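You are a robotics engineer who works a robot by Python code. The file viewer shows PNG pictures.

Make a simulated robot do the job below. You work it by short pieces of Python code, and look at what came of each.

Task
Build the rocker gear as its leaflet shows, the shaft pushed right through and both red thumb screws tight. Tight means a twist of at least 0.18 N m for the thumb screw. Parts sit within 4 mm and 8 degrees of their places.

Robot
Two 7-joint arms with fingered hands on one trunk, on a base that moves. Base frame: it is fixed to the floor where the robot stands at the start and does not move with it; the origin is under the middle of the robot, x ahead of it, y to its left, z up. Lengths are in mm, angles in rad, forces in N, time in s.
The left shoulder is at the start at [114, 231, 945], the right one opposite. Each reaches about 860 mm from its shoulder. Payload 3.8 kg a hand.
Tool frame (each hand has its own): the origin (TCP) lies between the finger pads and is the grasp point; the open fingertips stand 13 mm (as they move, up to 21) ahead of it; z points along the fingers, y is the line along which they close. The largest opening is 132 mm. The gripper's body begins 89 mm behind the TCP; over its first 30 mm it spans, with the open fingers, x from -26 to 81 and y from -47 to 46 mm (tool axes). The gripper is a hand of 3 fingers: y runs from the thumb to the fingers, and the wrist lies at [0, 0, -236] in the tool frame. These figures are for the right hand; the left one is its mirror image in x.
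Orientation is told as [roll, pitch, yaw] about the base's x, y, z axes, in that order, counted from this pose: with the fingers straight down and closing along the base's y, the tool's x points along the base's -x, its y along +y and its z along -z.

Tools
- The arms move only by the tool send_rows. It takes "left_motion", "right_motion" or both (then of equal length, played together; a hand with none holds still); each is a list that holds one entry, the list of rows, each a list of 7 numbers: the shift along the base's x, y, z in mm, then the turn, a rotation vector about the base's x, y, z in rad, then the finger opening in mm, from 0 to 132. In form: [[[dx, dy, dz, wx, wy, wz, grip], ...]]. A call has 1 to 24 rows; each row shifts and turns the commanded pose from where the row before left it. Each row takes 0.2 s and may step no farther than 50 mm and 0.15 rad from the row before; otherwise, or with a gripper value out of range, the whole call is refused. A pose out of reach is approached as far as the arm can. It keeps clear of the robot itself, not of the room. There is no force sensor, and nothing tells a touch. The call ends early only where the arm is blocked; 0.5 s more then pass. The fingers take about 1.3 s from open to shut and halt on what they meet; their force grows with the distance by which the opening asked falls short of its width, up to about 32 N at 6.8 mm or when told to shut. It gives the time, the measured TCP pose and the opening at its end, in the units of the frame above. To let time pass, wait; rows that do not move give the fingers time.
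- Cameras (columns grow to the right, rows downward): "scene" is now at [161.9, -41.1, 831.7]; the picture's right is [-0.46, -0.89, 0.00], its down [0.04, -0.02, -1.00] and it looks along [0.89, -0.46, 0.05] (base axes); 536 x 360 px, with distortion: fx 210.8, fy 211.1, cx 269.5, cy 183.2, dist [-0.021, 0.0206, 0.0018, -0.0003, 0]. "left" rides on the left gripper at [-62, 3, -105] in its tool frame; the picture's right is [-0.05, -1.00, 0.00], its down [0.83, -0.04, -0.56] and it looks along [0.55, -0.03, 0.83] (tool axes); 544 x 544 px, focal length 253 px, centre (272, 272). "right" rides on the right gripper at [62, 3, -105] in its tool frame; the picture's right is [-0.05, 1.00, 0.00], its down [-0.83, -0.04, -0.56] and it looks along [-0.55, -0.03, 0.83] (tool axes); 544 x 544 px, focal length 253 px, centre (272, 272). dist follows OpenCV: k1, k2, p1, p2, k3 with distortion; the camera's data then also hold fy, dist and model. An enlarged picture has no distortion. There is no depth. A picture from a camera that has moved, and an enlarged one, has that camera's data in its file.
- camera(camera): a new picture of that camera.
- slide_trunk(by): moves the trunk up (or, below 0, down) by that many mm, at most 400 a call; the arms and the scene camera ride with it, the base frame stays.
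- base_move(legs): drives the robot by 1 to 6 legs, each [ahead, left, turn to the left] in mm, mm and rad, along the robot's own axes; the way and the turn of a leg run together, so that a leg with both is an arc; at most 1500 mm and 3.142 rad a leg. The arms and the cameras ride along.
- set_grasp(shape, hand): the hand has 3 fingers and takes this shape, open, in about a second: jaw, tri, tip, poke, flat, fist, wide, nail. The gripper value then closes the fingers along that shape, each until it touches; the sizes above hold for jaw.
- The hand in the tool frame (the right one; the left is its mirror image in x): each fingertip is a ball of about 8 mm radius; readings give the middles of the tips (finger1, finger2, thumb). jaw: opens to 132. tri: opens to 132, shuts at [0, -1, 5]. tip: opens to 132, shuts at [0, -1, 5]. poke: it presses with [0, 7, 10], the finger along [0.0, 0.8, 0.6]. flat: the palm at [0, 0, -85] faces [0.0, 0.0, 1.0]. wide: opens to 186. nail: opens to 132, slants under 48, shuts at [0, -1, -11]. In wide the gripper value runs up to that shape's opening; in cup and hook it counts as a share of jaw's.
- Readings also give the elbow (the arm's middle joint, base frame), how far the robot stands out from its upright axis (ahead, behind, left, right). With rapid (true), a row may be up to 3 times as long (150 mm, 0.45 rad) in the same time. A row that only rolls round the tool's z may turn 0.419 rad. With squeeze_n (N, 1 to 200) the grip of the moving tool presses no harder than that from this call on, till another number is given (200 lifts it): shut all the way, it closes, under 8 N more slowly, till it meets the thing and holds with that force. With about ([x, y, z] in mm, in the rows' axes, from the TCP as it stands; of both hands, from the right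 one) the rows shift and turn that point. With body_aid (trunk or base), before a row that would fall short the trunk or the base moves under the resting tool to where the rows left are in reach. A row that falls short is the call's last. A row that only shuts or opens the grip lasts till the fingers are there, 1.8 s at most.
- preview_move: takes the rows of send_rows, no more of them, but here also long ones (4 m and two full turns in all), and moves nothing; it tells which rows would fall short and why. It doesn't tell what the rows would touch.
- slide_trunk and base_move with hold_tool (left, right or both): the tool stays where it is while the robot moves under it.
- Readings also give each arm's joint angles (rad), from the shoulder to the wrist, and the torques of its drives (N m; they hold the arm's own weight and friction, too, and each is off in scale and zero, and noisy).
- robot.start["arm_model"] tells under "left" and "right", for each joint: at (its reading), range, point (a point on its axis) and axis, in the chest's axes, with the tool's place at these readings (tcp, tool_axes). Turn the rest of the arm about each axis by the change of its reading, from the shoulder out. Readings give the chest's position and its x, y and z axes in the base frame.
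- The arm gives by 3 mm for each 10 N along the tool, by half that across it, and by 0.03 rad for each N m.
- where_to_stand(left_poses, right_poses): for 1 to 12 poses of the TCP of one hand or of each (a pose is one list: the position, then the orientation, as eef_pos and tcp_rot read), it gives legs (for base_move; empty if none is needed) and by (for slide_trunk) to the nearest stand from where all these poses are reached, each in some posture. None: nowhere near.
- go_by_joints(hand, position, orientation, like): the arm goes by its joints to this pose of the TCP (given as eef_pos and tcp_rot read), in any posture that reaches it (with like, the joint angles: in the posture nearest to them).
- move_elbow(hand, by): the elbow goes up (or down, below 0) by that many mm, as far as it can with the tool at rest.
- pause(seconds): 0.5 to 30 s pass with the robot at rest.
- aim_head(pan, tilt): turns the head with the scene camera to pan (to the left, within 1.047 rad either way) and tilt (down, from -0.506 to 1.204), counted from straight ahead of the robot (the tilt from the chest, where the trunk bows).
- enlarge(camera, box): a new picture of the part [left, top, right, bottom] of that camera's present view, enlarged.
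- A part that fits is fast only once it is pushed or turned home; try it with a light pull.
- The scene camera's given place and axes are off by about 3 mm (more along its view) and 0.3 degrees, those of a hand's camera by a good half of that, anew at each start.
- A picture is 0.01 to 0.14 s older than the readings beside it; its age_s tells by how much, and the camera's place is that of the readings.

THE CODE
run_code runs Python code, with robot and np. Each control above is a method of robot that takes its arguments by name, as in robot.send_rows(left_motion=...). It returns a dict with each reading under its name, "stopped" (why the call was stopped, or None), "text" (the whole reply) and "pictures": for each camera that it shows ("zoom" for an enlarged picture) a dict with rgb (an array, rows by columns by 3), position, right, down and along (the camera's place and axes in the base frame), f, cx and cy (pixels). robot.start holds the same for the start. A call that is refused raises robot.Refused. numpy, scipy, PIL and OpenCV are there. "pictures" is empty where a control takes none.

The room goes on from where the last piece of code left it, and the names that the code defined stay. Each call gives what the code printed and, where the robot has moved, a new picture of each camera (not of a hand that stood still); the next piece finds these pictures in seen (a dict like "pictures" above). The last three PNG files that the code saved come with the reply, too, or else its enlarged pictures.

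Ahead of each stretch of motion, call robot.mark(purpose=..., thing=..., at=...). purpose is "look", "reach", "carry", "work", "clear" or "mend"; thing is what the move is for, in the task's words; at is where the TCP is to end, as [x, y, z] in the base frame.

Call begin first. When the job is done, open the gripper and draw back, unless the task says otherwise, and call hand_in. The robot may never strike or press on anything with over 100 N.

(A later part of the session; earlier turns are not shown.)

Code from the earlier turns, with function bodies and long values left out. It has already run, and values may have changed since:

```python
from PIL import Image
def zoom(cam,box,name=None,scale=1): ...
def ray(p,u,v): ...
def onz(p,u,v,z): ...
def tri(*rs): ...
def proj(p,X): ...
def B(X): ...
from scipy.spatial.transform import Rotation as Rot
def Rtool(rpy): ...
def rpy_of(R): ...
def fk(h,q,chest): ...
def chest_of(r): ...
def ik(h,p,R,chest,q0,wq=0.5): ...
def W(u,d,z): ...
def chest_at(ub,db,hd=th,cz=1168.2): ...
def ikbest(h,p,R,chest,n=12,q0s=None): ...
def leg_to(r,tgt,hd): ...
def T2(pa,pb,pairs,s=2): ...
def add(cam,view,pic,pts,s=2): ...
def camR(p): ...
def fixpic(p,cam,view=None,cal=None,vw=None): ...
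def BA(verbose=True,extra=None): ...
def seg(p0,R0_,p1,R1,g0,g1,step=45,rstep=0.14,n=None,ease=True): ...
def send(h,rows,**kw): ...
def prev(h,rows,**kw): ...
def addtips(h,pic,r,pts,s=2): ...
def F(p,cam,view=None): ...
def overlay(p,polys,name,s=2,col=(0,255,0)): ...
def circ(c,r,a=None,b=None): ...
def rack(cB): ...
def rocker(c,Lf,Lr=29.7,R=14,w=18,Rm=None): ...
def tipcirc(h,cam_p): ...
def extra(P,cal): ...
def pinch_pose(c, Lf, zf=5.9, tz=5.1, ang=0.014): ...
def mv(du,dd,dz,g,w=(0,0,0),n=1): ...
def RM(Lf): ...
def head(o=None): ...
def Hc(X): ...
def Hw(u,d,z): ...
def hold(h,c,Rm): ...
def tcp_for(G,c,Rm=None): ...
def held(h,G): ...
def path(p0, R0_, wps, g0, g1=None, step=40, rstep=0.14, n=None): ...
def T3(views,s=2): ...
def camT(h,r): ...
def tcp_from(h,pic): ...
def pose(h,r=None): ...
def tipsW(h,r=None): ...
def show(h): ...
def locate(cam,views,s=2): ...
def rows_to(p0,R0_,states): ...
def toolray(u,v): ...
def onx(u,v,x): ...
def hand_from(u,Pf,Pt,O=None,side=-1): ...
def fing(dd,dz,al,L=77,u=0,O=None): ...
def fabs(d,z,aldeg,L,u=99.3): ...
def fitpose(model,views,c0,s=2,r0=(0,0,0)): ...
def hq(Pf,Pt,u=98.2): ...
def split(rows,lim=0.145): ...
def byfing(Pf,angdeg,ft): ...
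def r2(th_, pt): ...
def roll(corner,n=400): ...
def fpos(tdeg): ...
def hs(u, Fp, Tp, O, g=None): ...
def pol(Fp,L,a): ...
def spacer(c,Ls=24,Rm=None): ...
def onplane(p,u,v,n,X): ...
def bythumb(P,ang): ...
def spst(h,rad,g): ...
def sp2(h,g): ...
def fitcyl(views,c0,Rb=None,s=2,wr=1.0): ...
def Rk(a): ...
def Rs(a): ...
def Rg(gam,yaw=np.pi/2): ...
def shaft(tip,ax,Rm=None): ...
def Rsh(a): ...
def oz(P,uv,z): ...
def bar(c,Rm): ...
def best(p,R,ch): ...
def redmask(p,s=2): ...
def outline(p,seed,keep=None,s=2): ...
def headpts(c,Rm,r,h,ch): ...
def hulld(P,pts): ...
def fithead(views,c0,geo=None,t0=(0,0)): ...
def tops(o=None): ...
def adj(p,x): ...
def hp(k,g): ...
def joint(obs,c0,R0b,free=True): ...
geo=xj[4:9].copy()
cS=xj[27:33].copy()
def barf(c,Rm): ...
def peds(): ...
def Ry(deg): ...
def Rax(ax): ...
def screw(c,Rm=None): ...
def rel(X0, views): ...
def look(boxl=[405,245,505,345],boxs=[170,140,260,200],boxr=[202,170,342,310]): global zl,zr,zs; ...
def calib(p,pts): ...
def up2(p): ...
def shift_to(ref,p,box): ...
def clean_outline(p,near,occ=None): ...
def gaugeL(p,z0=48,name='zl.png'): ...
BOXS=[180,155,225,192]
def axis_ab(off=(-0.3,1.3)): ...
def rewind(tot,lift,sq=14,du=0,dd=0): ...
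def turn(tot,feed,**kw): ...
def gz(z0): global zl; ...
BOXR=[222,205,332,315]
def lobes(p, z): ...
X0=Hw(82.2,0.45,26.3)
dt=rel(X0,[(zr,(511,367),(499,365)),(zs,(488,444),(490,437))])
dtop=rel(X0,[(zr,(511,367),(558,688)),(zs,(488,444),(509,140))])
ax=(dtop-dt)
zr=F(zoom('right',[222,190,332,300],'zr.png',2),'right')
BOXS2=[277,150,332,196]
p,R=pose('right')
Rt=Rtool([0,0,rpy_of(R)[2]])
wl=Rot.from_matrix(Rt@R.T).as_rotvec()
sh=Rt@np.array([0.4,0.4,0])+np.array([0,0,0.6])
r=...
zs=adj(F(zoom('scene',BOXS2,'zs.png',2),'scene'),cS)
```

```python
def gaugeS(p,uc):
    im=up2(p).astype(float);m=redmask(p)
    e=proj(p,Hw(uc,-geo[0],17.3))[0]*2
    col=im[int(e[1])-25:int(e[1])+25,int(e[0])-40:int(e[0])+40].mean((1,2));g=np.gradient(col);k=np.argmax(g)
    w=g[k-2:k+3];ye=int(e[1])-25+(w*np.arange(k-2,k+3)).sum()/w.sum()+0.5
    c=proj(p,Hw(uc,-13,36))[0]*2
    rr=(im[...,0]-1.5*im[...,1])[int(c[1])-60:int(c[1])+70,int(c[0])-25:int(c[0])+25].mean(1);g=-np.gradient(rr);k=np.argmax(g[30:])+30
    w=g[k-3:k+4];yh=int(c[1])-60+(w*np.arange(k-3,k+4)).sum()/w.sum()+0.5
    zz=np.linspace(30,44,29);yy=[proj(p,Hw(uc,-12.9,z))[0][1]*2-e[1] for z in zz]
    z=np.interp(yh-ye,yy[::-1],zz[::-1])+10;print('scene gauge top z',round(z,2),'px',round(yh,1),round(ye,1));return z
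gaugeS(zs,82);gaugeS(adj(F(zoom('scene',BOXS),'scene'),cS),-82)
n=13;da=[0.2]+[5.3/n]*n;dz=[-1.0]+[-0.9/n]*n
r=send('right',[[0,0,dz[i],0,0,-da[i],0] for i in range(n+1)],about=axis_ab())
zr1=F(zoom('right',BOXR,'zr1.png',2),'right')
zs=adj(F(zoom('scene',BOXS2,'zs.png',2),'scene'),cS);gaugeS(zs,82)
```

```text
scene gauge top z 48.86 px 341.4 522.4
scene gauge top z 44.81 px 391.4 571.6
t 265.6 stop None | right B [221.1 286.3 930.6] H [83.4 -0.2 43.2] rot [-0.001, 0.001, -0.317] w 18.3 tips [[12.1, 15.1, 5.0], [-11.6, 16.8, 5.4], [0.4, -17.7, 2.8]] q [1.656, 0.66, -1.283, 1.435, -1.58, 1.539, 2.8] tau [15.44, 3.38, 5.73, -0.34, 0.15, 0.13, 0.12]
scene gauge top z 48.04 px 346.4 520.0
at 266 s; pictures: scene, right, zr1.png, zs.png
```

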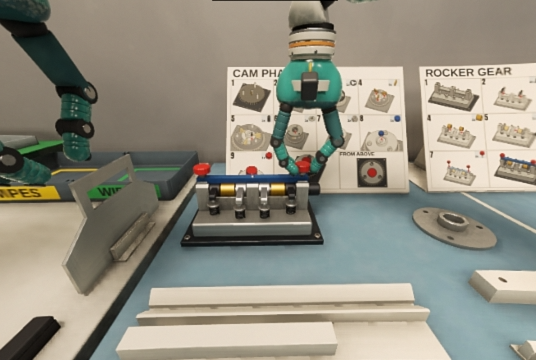

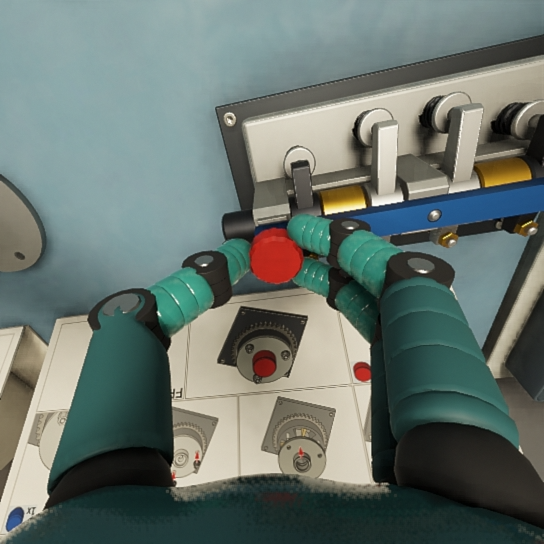

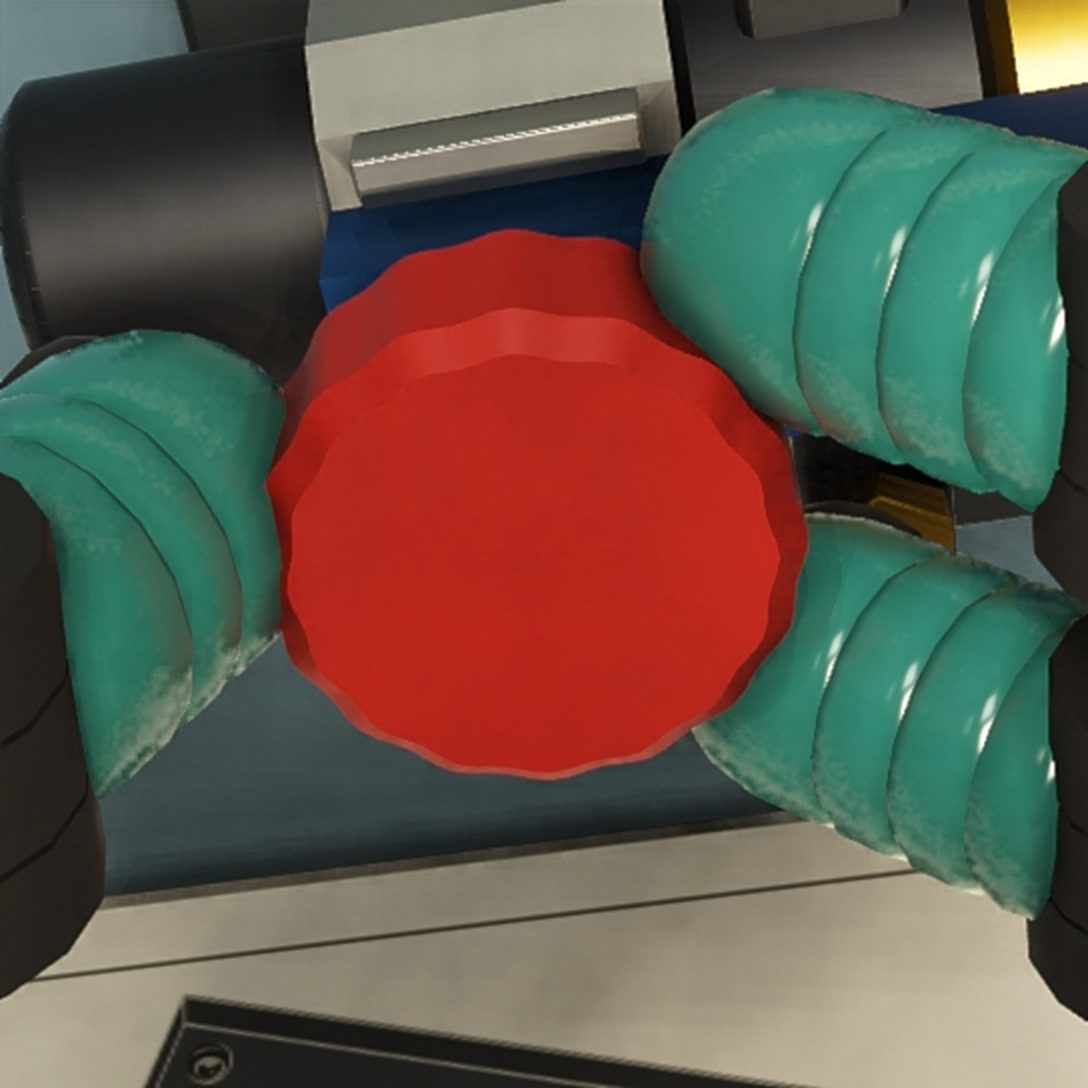

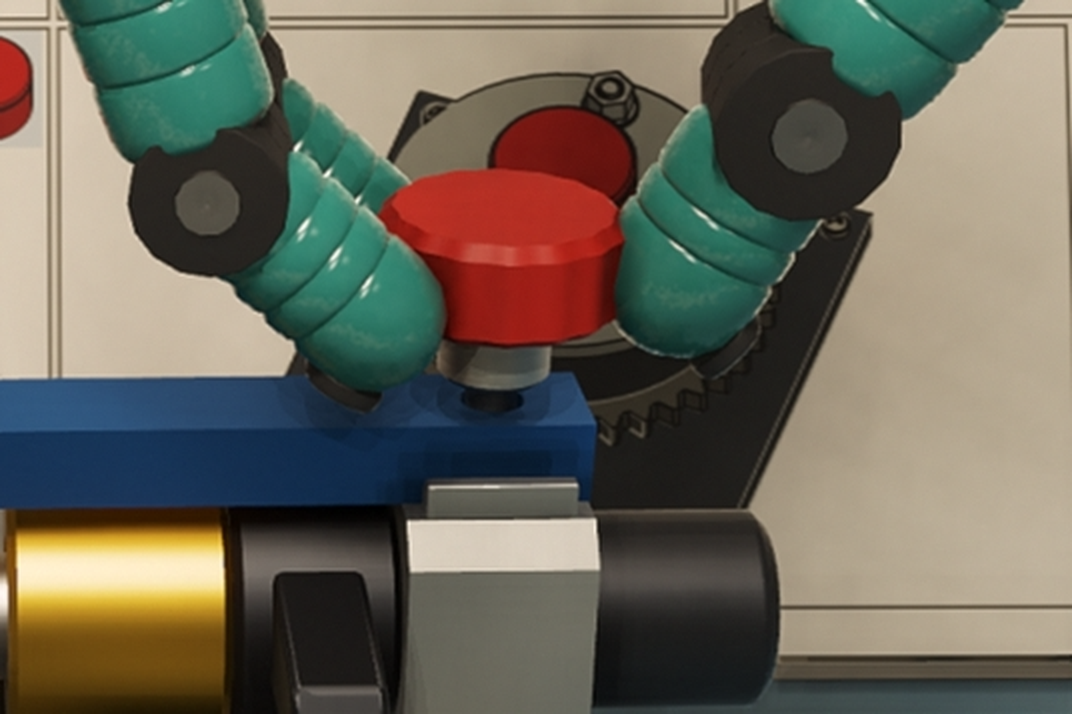

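```python
zprev=48.04
for k in range(3):
    r=rewind(5.62,1.7 if k==0 else 0.0);r=turn(5.62,0.9)
    zs=adj(F(zoom('scene',BOXS2,'zs.png',2),'scene'),cS);z=gaugeS(zs,82)
    if not(0.6<zprev-z<1.2) or r['right_joint torques'][6]>0.2: print('stop');break
    zprev=z
zr1=F(zoom('right',BOXR,'zr1.png',2),'right')
```

```text
t 271.1 stop None | right B [220.2 285.4 932.2] H [82.6 -1.1 44.7] rot [0.002, 0.007, -0.973] w 19.3 tips [[12.3, 15.9, 4.9], [-12.5, 18.6, 5.5], [0.4, -17.7, 2.8]] q [1.656, 0.661, -1.279, 1.44, -1.574, 1.538, -2.824] tau [17.12, 4.5, 6.81, 0.06, 0.1, 0.2, 0.07]
t 274.3 stop None | right B [220.5 285.9 930.8] H [82.9 -0.5 43.4] rot [0.003, 0.003, -0.308] w 17.8 tips [[12.1, 14.8, 5.1], [-12.3, 17.2, 5.0], [0.2, -17.9, 3.3]] q [1.644, 0.654, -1.269, 1.431, -1.587, 1.546, 2.791] tau [18.15, 2.58, 6.92, 0.16, 0.21, -0.53, 0.13]
scene gauge top z 47.11 px 365.5 530.3
t 279.6 stop None | right B [220.  286.1 930.9] H [82.4 -0.3 43.5] rot [0.004, 0.003, -0.976] w 18.5 tips [[11.8, 16.1, 5.5], [-12.3, 17.2, 5.0], [0.2, -17.9, 3.3]] q [1.649, 0.658, -1.281, 1.436, -1.581, 1.536, -2.822] tau [17.2, 3.77, 6.84, 0.1, 0.12, -0.04, 0.1]
t 282.9 stop None | right B [220.9 287.1 929.9] H [83.3  0.7 42.4] rot [0.007, 0.0, -0.313] w 17.5 tips [[12.1, 14.4, 5.3], [-12.3, 17.2, 5.0], [0.0, -17.4, 4.1]] q [1.644, 0.66, -1.264, 1.442, -1.592, 1.546, 2.8] tau [17.28, 3.22, 6.38, 0.29, 0.55, 0.43, 0.1]
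scene gauge top z 46.23 px 359.2 516.8
t 288.6 stop None | right B [221.6 287.4 930.2] H [84.   0.9 42.8] rot [0.007, 0.002, -0.97] w 17.0 tips [[12.4, 16.4, 5.0], [-12.5, 16.5, 6.2], [0.0, -17.4, 4.1]] q [1.651, 0.665, -1.279, 1.443, -1.581, 1.532, -2.826] tau [17.77, 3.93, 7.23, 0.39, 0.52, -0.01, 0.02]
t 291.9 stop None | right B [220.5 286.6 929. ] H [82.8  0.2 41.6] rot [0.002, 0.003, -0.317] w 16.3 tips [[12.1, 14.6, 5.3], [-12.5, 16.5, 6.2], [0.4, -17.9, 4.1]] q [1.641, 0.653, -1.265, 1.433, -1.595, 1.55, 2.803] tau [18.29, 3.07, 7.3, 1.37, 1.14, 0.13, 0.12]
scene gauge top z 45.41 px 371.4 521.7
at 292 s; pictures: scene, zs.png, zr1.png
```

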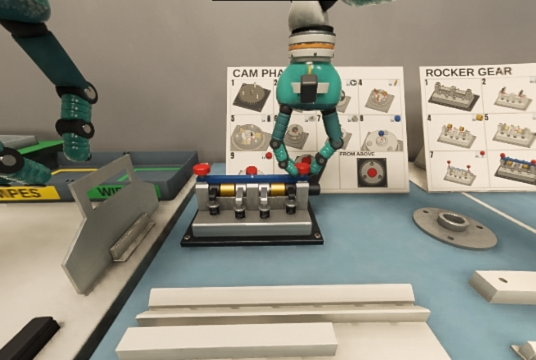

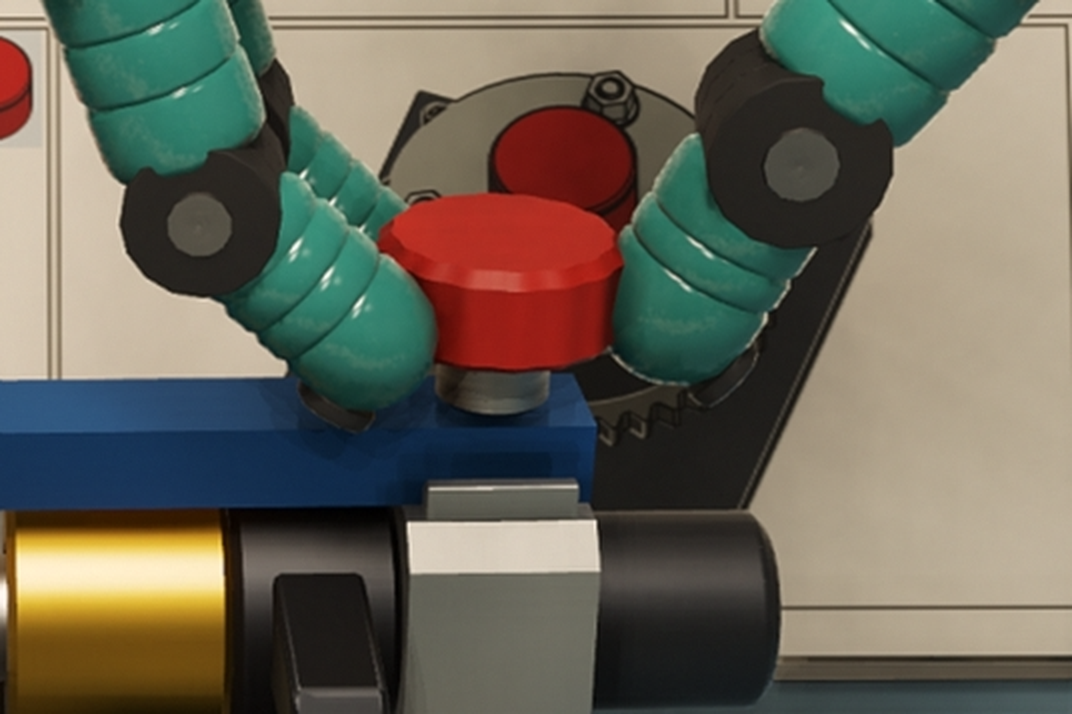

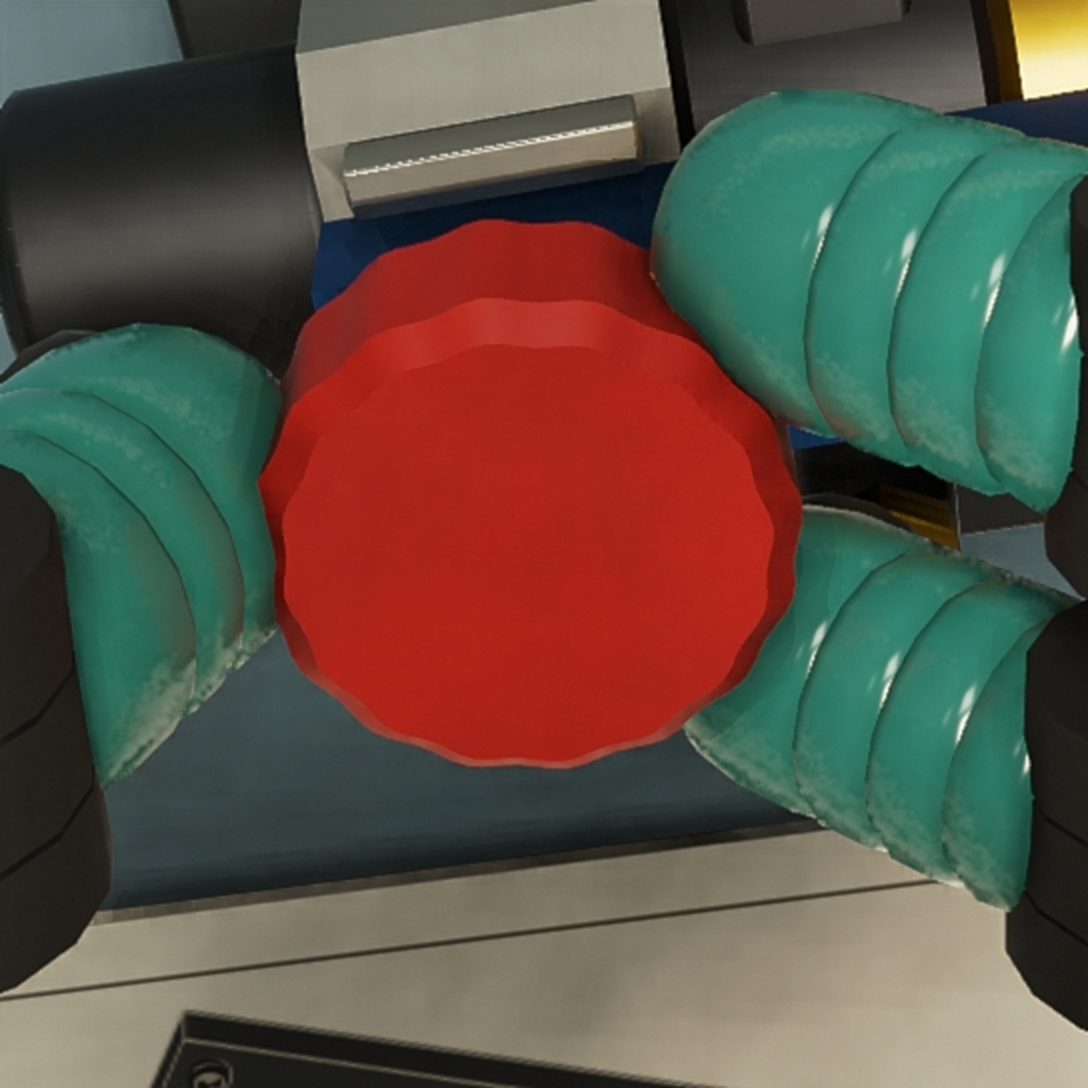

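```python
r=rewind(5.62,0.4,sq=30)
r=turn(2.7,0.45);tot=2.7
while tot<5.3:
    t7=r['right_joint torques'][6]
    if t7>=0.39: break
    st=0.4 if t7<0.17 else float(np.clip((0.43-t7)/0.45,0.12,0.35))
    st=min(st,5.6-tot)
    r=send('right',[[0,0,-st/6.28,0,0,-st,0]],about=axis_ab());tot+=st
    print('  turned',round(tot,2))
zr1=F(zoom('right',BOXR,'zr1.png',2),'right')
zs=adj(F(zoom('scene',BOXS2,'zs.png',2),'scene'),cS)
```

```text
t 297.3 stop None | right B [221.2 285.4 929.3] H [83.5 -1.1 41.8] rot [0.006, 0.0, -0.973] w 18.6 tips [[12.3, 16.2, 4.7], [-11.9, 16.1, 4.7], [0.0, -17.1, 3.2]] q [1.651, 0.66, -1.283, 1.442, -1.581, 1.534, -2.82] tau [17.59, 4.71, 7.03, 0.08, 0.06, -0.07, 0.09]
t 299.2 stop None | right B [218.8 288.4 929.5] H [81.2  2.  42. ] rot [0.003, 0.007, 2.601] w 18.4 tips [[11.5, 15.2, 4.3], [-11.9, 16.1, 4.7], [0.0, -17.1, 3.2]] q [1.662, 0.649, -1.295, 1.428, -1.585, 1.531, -0.112] tau [18.19, 3.02, 7.05, 0.81, 0.98, 0.54, 0.13]
t 299.8 stop None | right B [218.  288.4 928.6] H [80.4  2.  41.2] rot [0.009, 0.004, 2.207] w 18.4 tips [[11.5, 15.2, 4.3], [-11.9, 16.1, 4.7], [0.0, -17.1, 3.2]] q [1.662, 0.646, -1.292, 1.417, -1.581, 1.538, 0.274] tau [18.02, 3.6, 6.88, 1.06, 1.04, 0.49, 0.14]
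  turned 3.1
t 300.4 stop None | right B [219.6 288.2 929.4] H [82.   1.8 42. ] rot [0.004, 0.007, 1.807] w 18.4 tips [[11.5, 15.2, 4.3], [-11.9, 16.1, 4.7], [0.0, -17.1, 3.2]] q [1.658, 0.648, -1.29, 1.417, -1.585, 1.538, 0.674] tau [16.91, 2.82, 6.77, 1.07, 1.05, 0.37, 0.15]
  turned 3.5
t 301.0 stop None | right B [220.1 288.5 929. ] H [82.5  2.1 41.5] rot [0.002, 0.007, 1.409] w 18.3 tips [[11.5, 15.2, 4.3], [-11.9, 16.1, 4.7], [0.0, -17.1, 3.2]] q [1.656, 0.648, -1.286, 1.419, -1.587, 1.541, 1.07] tau [16.58, 3.23, 6.81, 1.18, 0.99, 0.26, 0.18]
  turned 3.9
t 301.6 stop None | right B [220.5 288.3 930.4] H [82.9  1.8 43. ] rot [0.001, 0.004, 1.059] w 18.3 tips [[12.2, 13.7, 3.5], [-11.9, 16.1, 4.7], [0.0, -17.1, 3.2]] q [1.653, 0.651, -1.281, 1.422, -1.587, 1.541, 1.419] tau [17.22, 1.91, 6.71, 0.52, 1.02, 0.03, 0.28]
  turned 4.25
t 302.2 stop None | right B [221.5 288.2 928.2] H [83.9  1.7 40.8] rot [0.001, 0.006, 0.732] w 18.2 tips [[12.2, 13.7, 3.5], [-11.9, 16.1, 4.7], [0.0, -17.1, 3.2]] q [1.651, 0.651, -1.279, 1.421, -1.587, 1.545, 1.745] tau [17.36, 2.26, 7.14, 0.21, 0.64, -0.31, 0.36]
  turned 4.58
t 302.9 stop None | right B [221.  287.2 929.3] H [83.4  0.7 41.8] rot [0.006, 0.003, 0.579] w 18.1 tips [[12.2, 13.7, 3.5], [-11.4, 17.4, 4.9], [0.0, -17.1, 3.2]] q [1.646, 0.656, -1.276, 1.428, -1.585, 1.541, 1.901] tau [18.57, 2.03, 7.28, 0.3, 0.8, -0.16, 0.45]
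  turned 4.74
at 303 s; pictures: scene, right, zr1.png, zs.png
```

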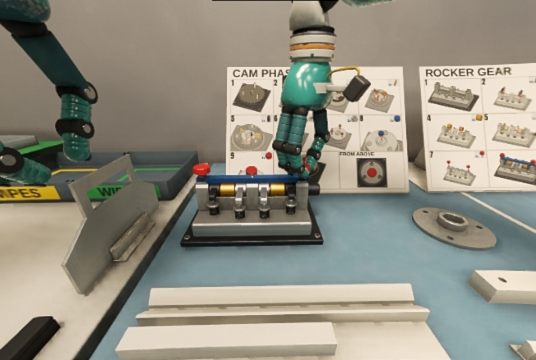

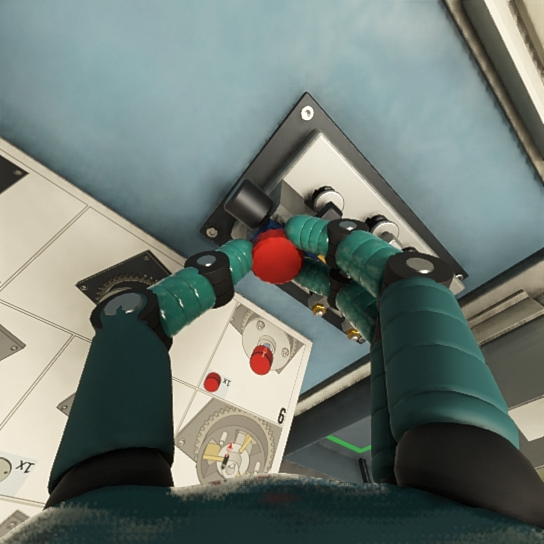

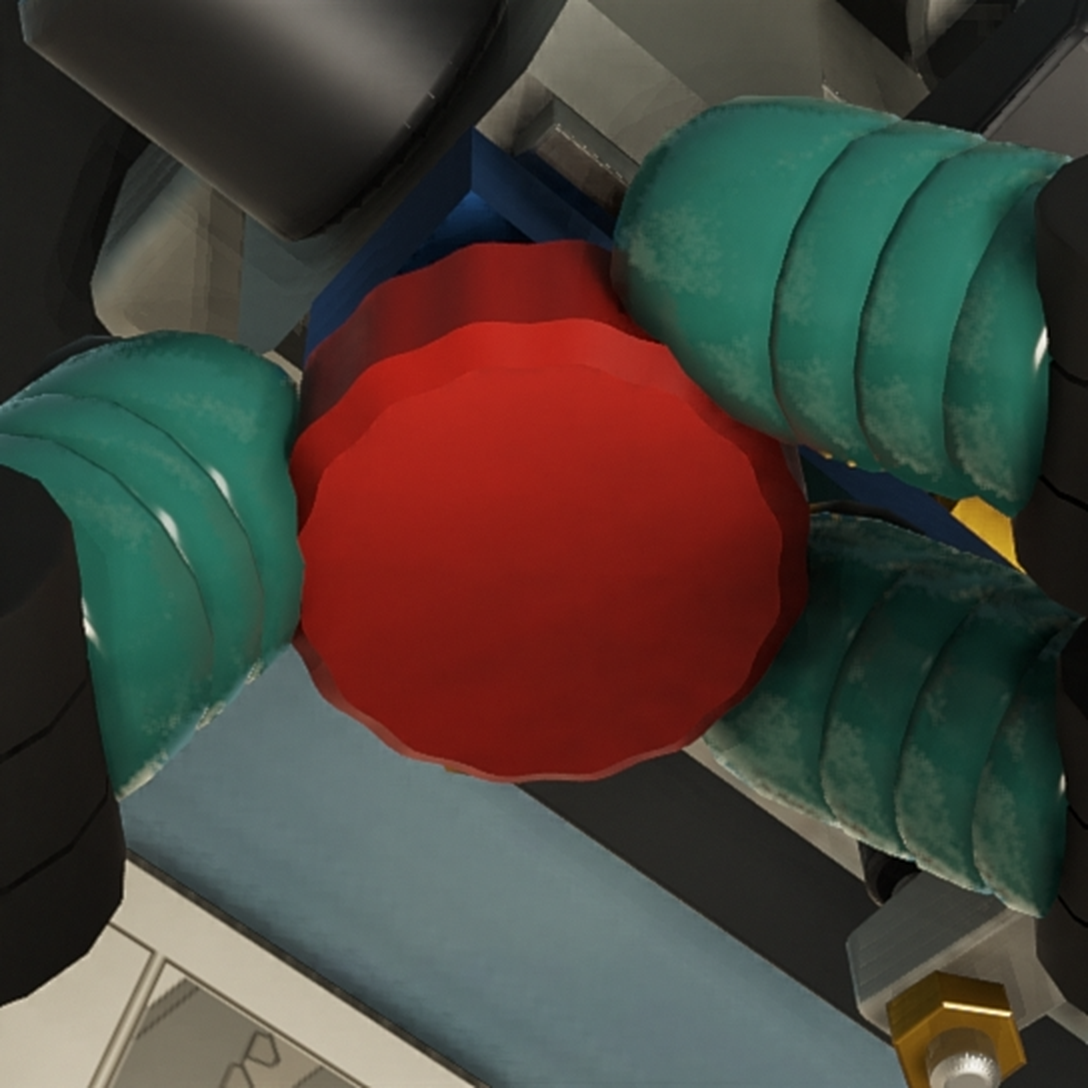

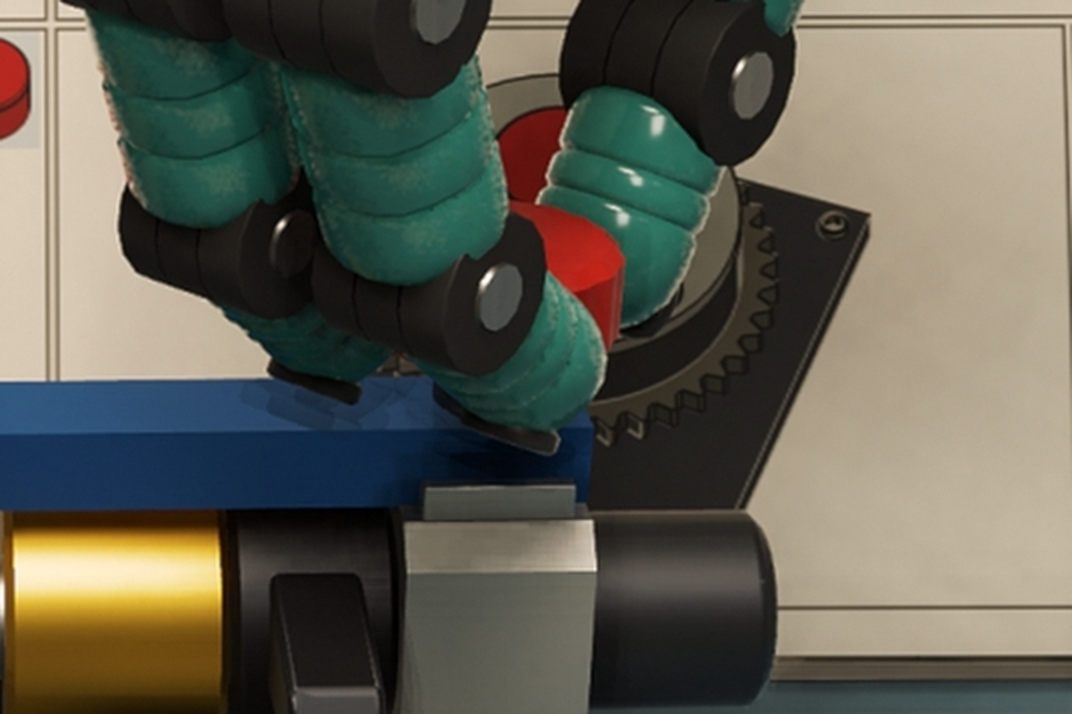

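```python
p0,R0_=pose('right');Pe=W(290,205,1020)
robot.mark(purpose='clear',thing='second red thumb screw',at=[float(v) for v in Pe])
rows=mv(0,0,0,38)+path(p0,R0_,[(p0+[0,0,40],R0_),(Pe,R0_)],42,70,step=35)
for i in range(1,len(rows)): rows[i][6]=float(min(70,38+6*i))
r=send('right',rows,squeeze_n=200)
zs=adj(F(zoom('scene',[178,145,338,252],'zs.png',2),'scene'),cS)
a=adj(F(zoom('scene',BOXS2),'scene'),cS);gaugeS(a,82);gaugeS(adj(F(zoom('scene',BOXS),'scene'),cS),-82)
pr=robot.camera(camera='right')['pictures']['right'];Image.fromarray(up2(pr)).save('right.png')
```

```text
t 306.1 stop None | right B [ 290.3  203.  1019.2] H [151.4 -84.4 131.8] rot [0.004, 0.003, 0.572] w 69.6 tips [[11.8, 43.1, 5.1], [-12.1, 43.6, 5.3], [-0.1, -44.5, 3.1]] q [1.688, 0.988, -1.15, 1.883, -1.417, 1.665, 2.068] tau [14.94, 3.0, 6.55, -1.07, 0.11, 0.03, 0.03]
scene gauge top z 44.86 px 376.2 521.4
scene gauge top z 44.97 px 387.5 569.6
at 306 s; pictures: scene, right, zs.png, right.png
```

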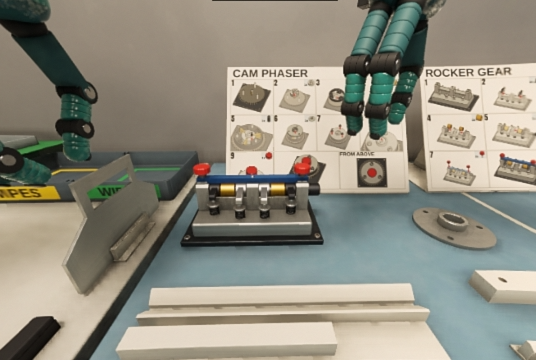

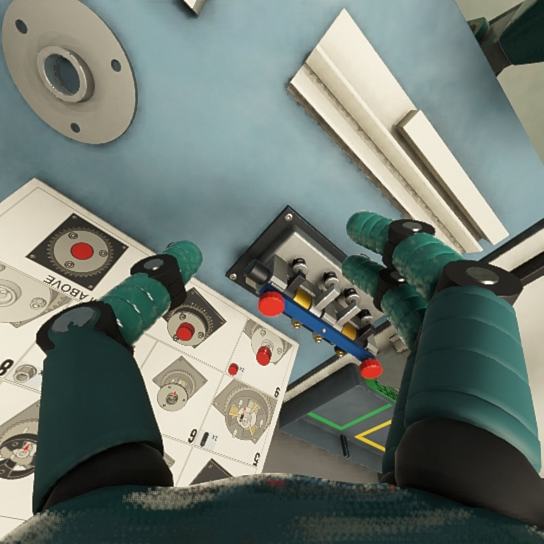

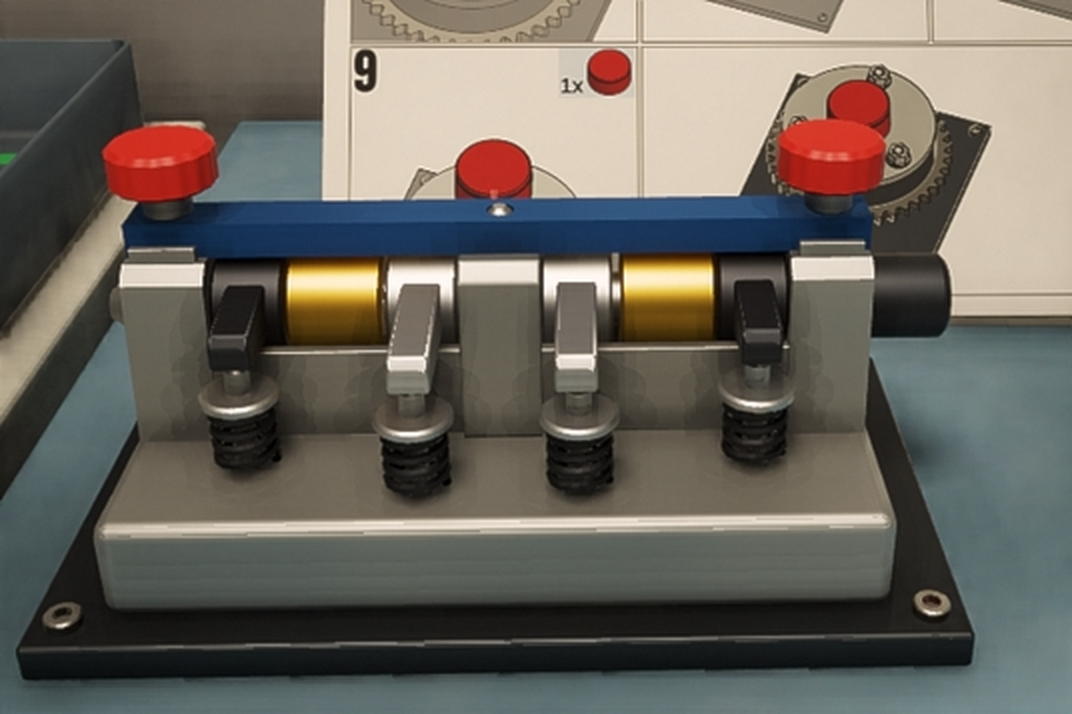

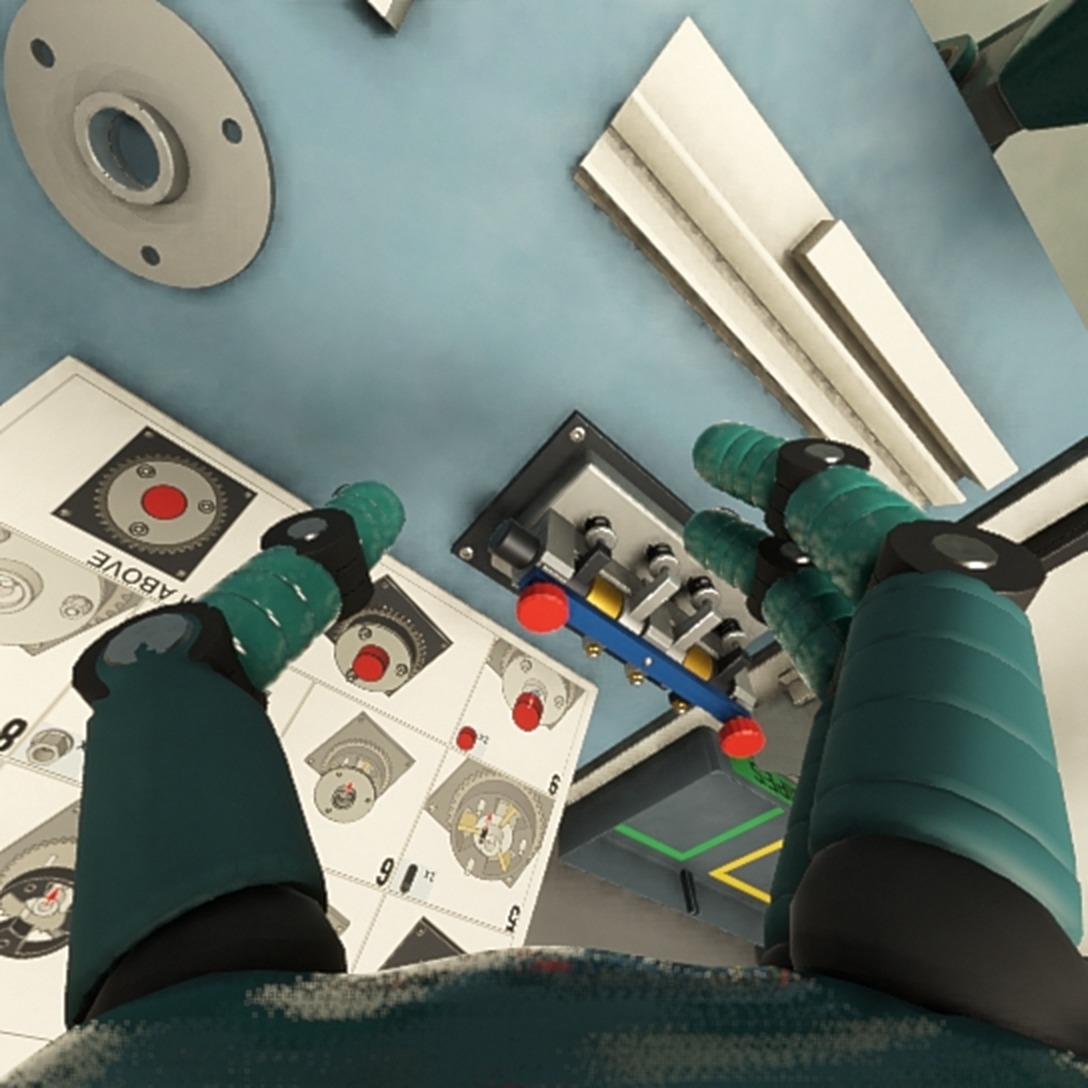

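Request:
hand_in()

```text
Handed in.
```

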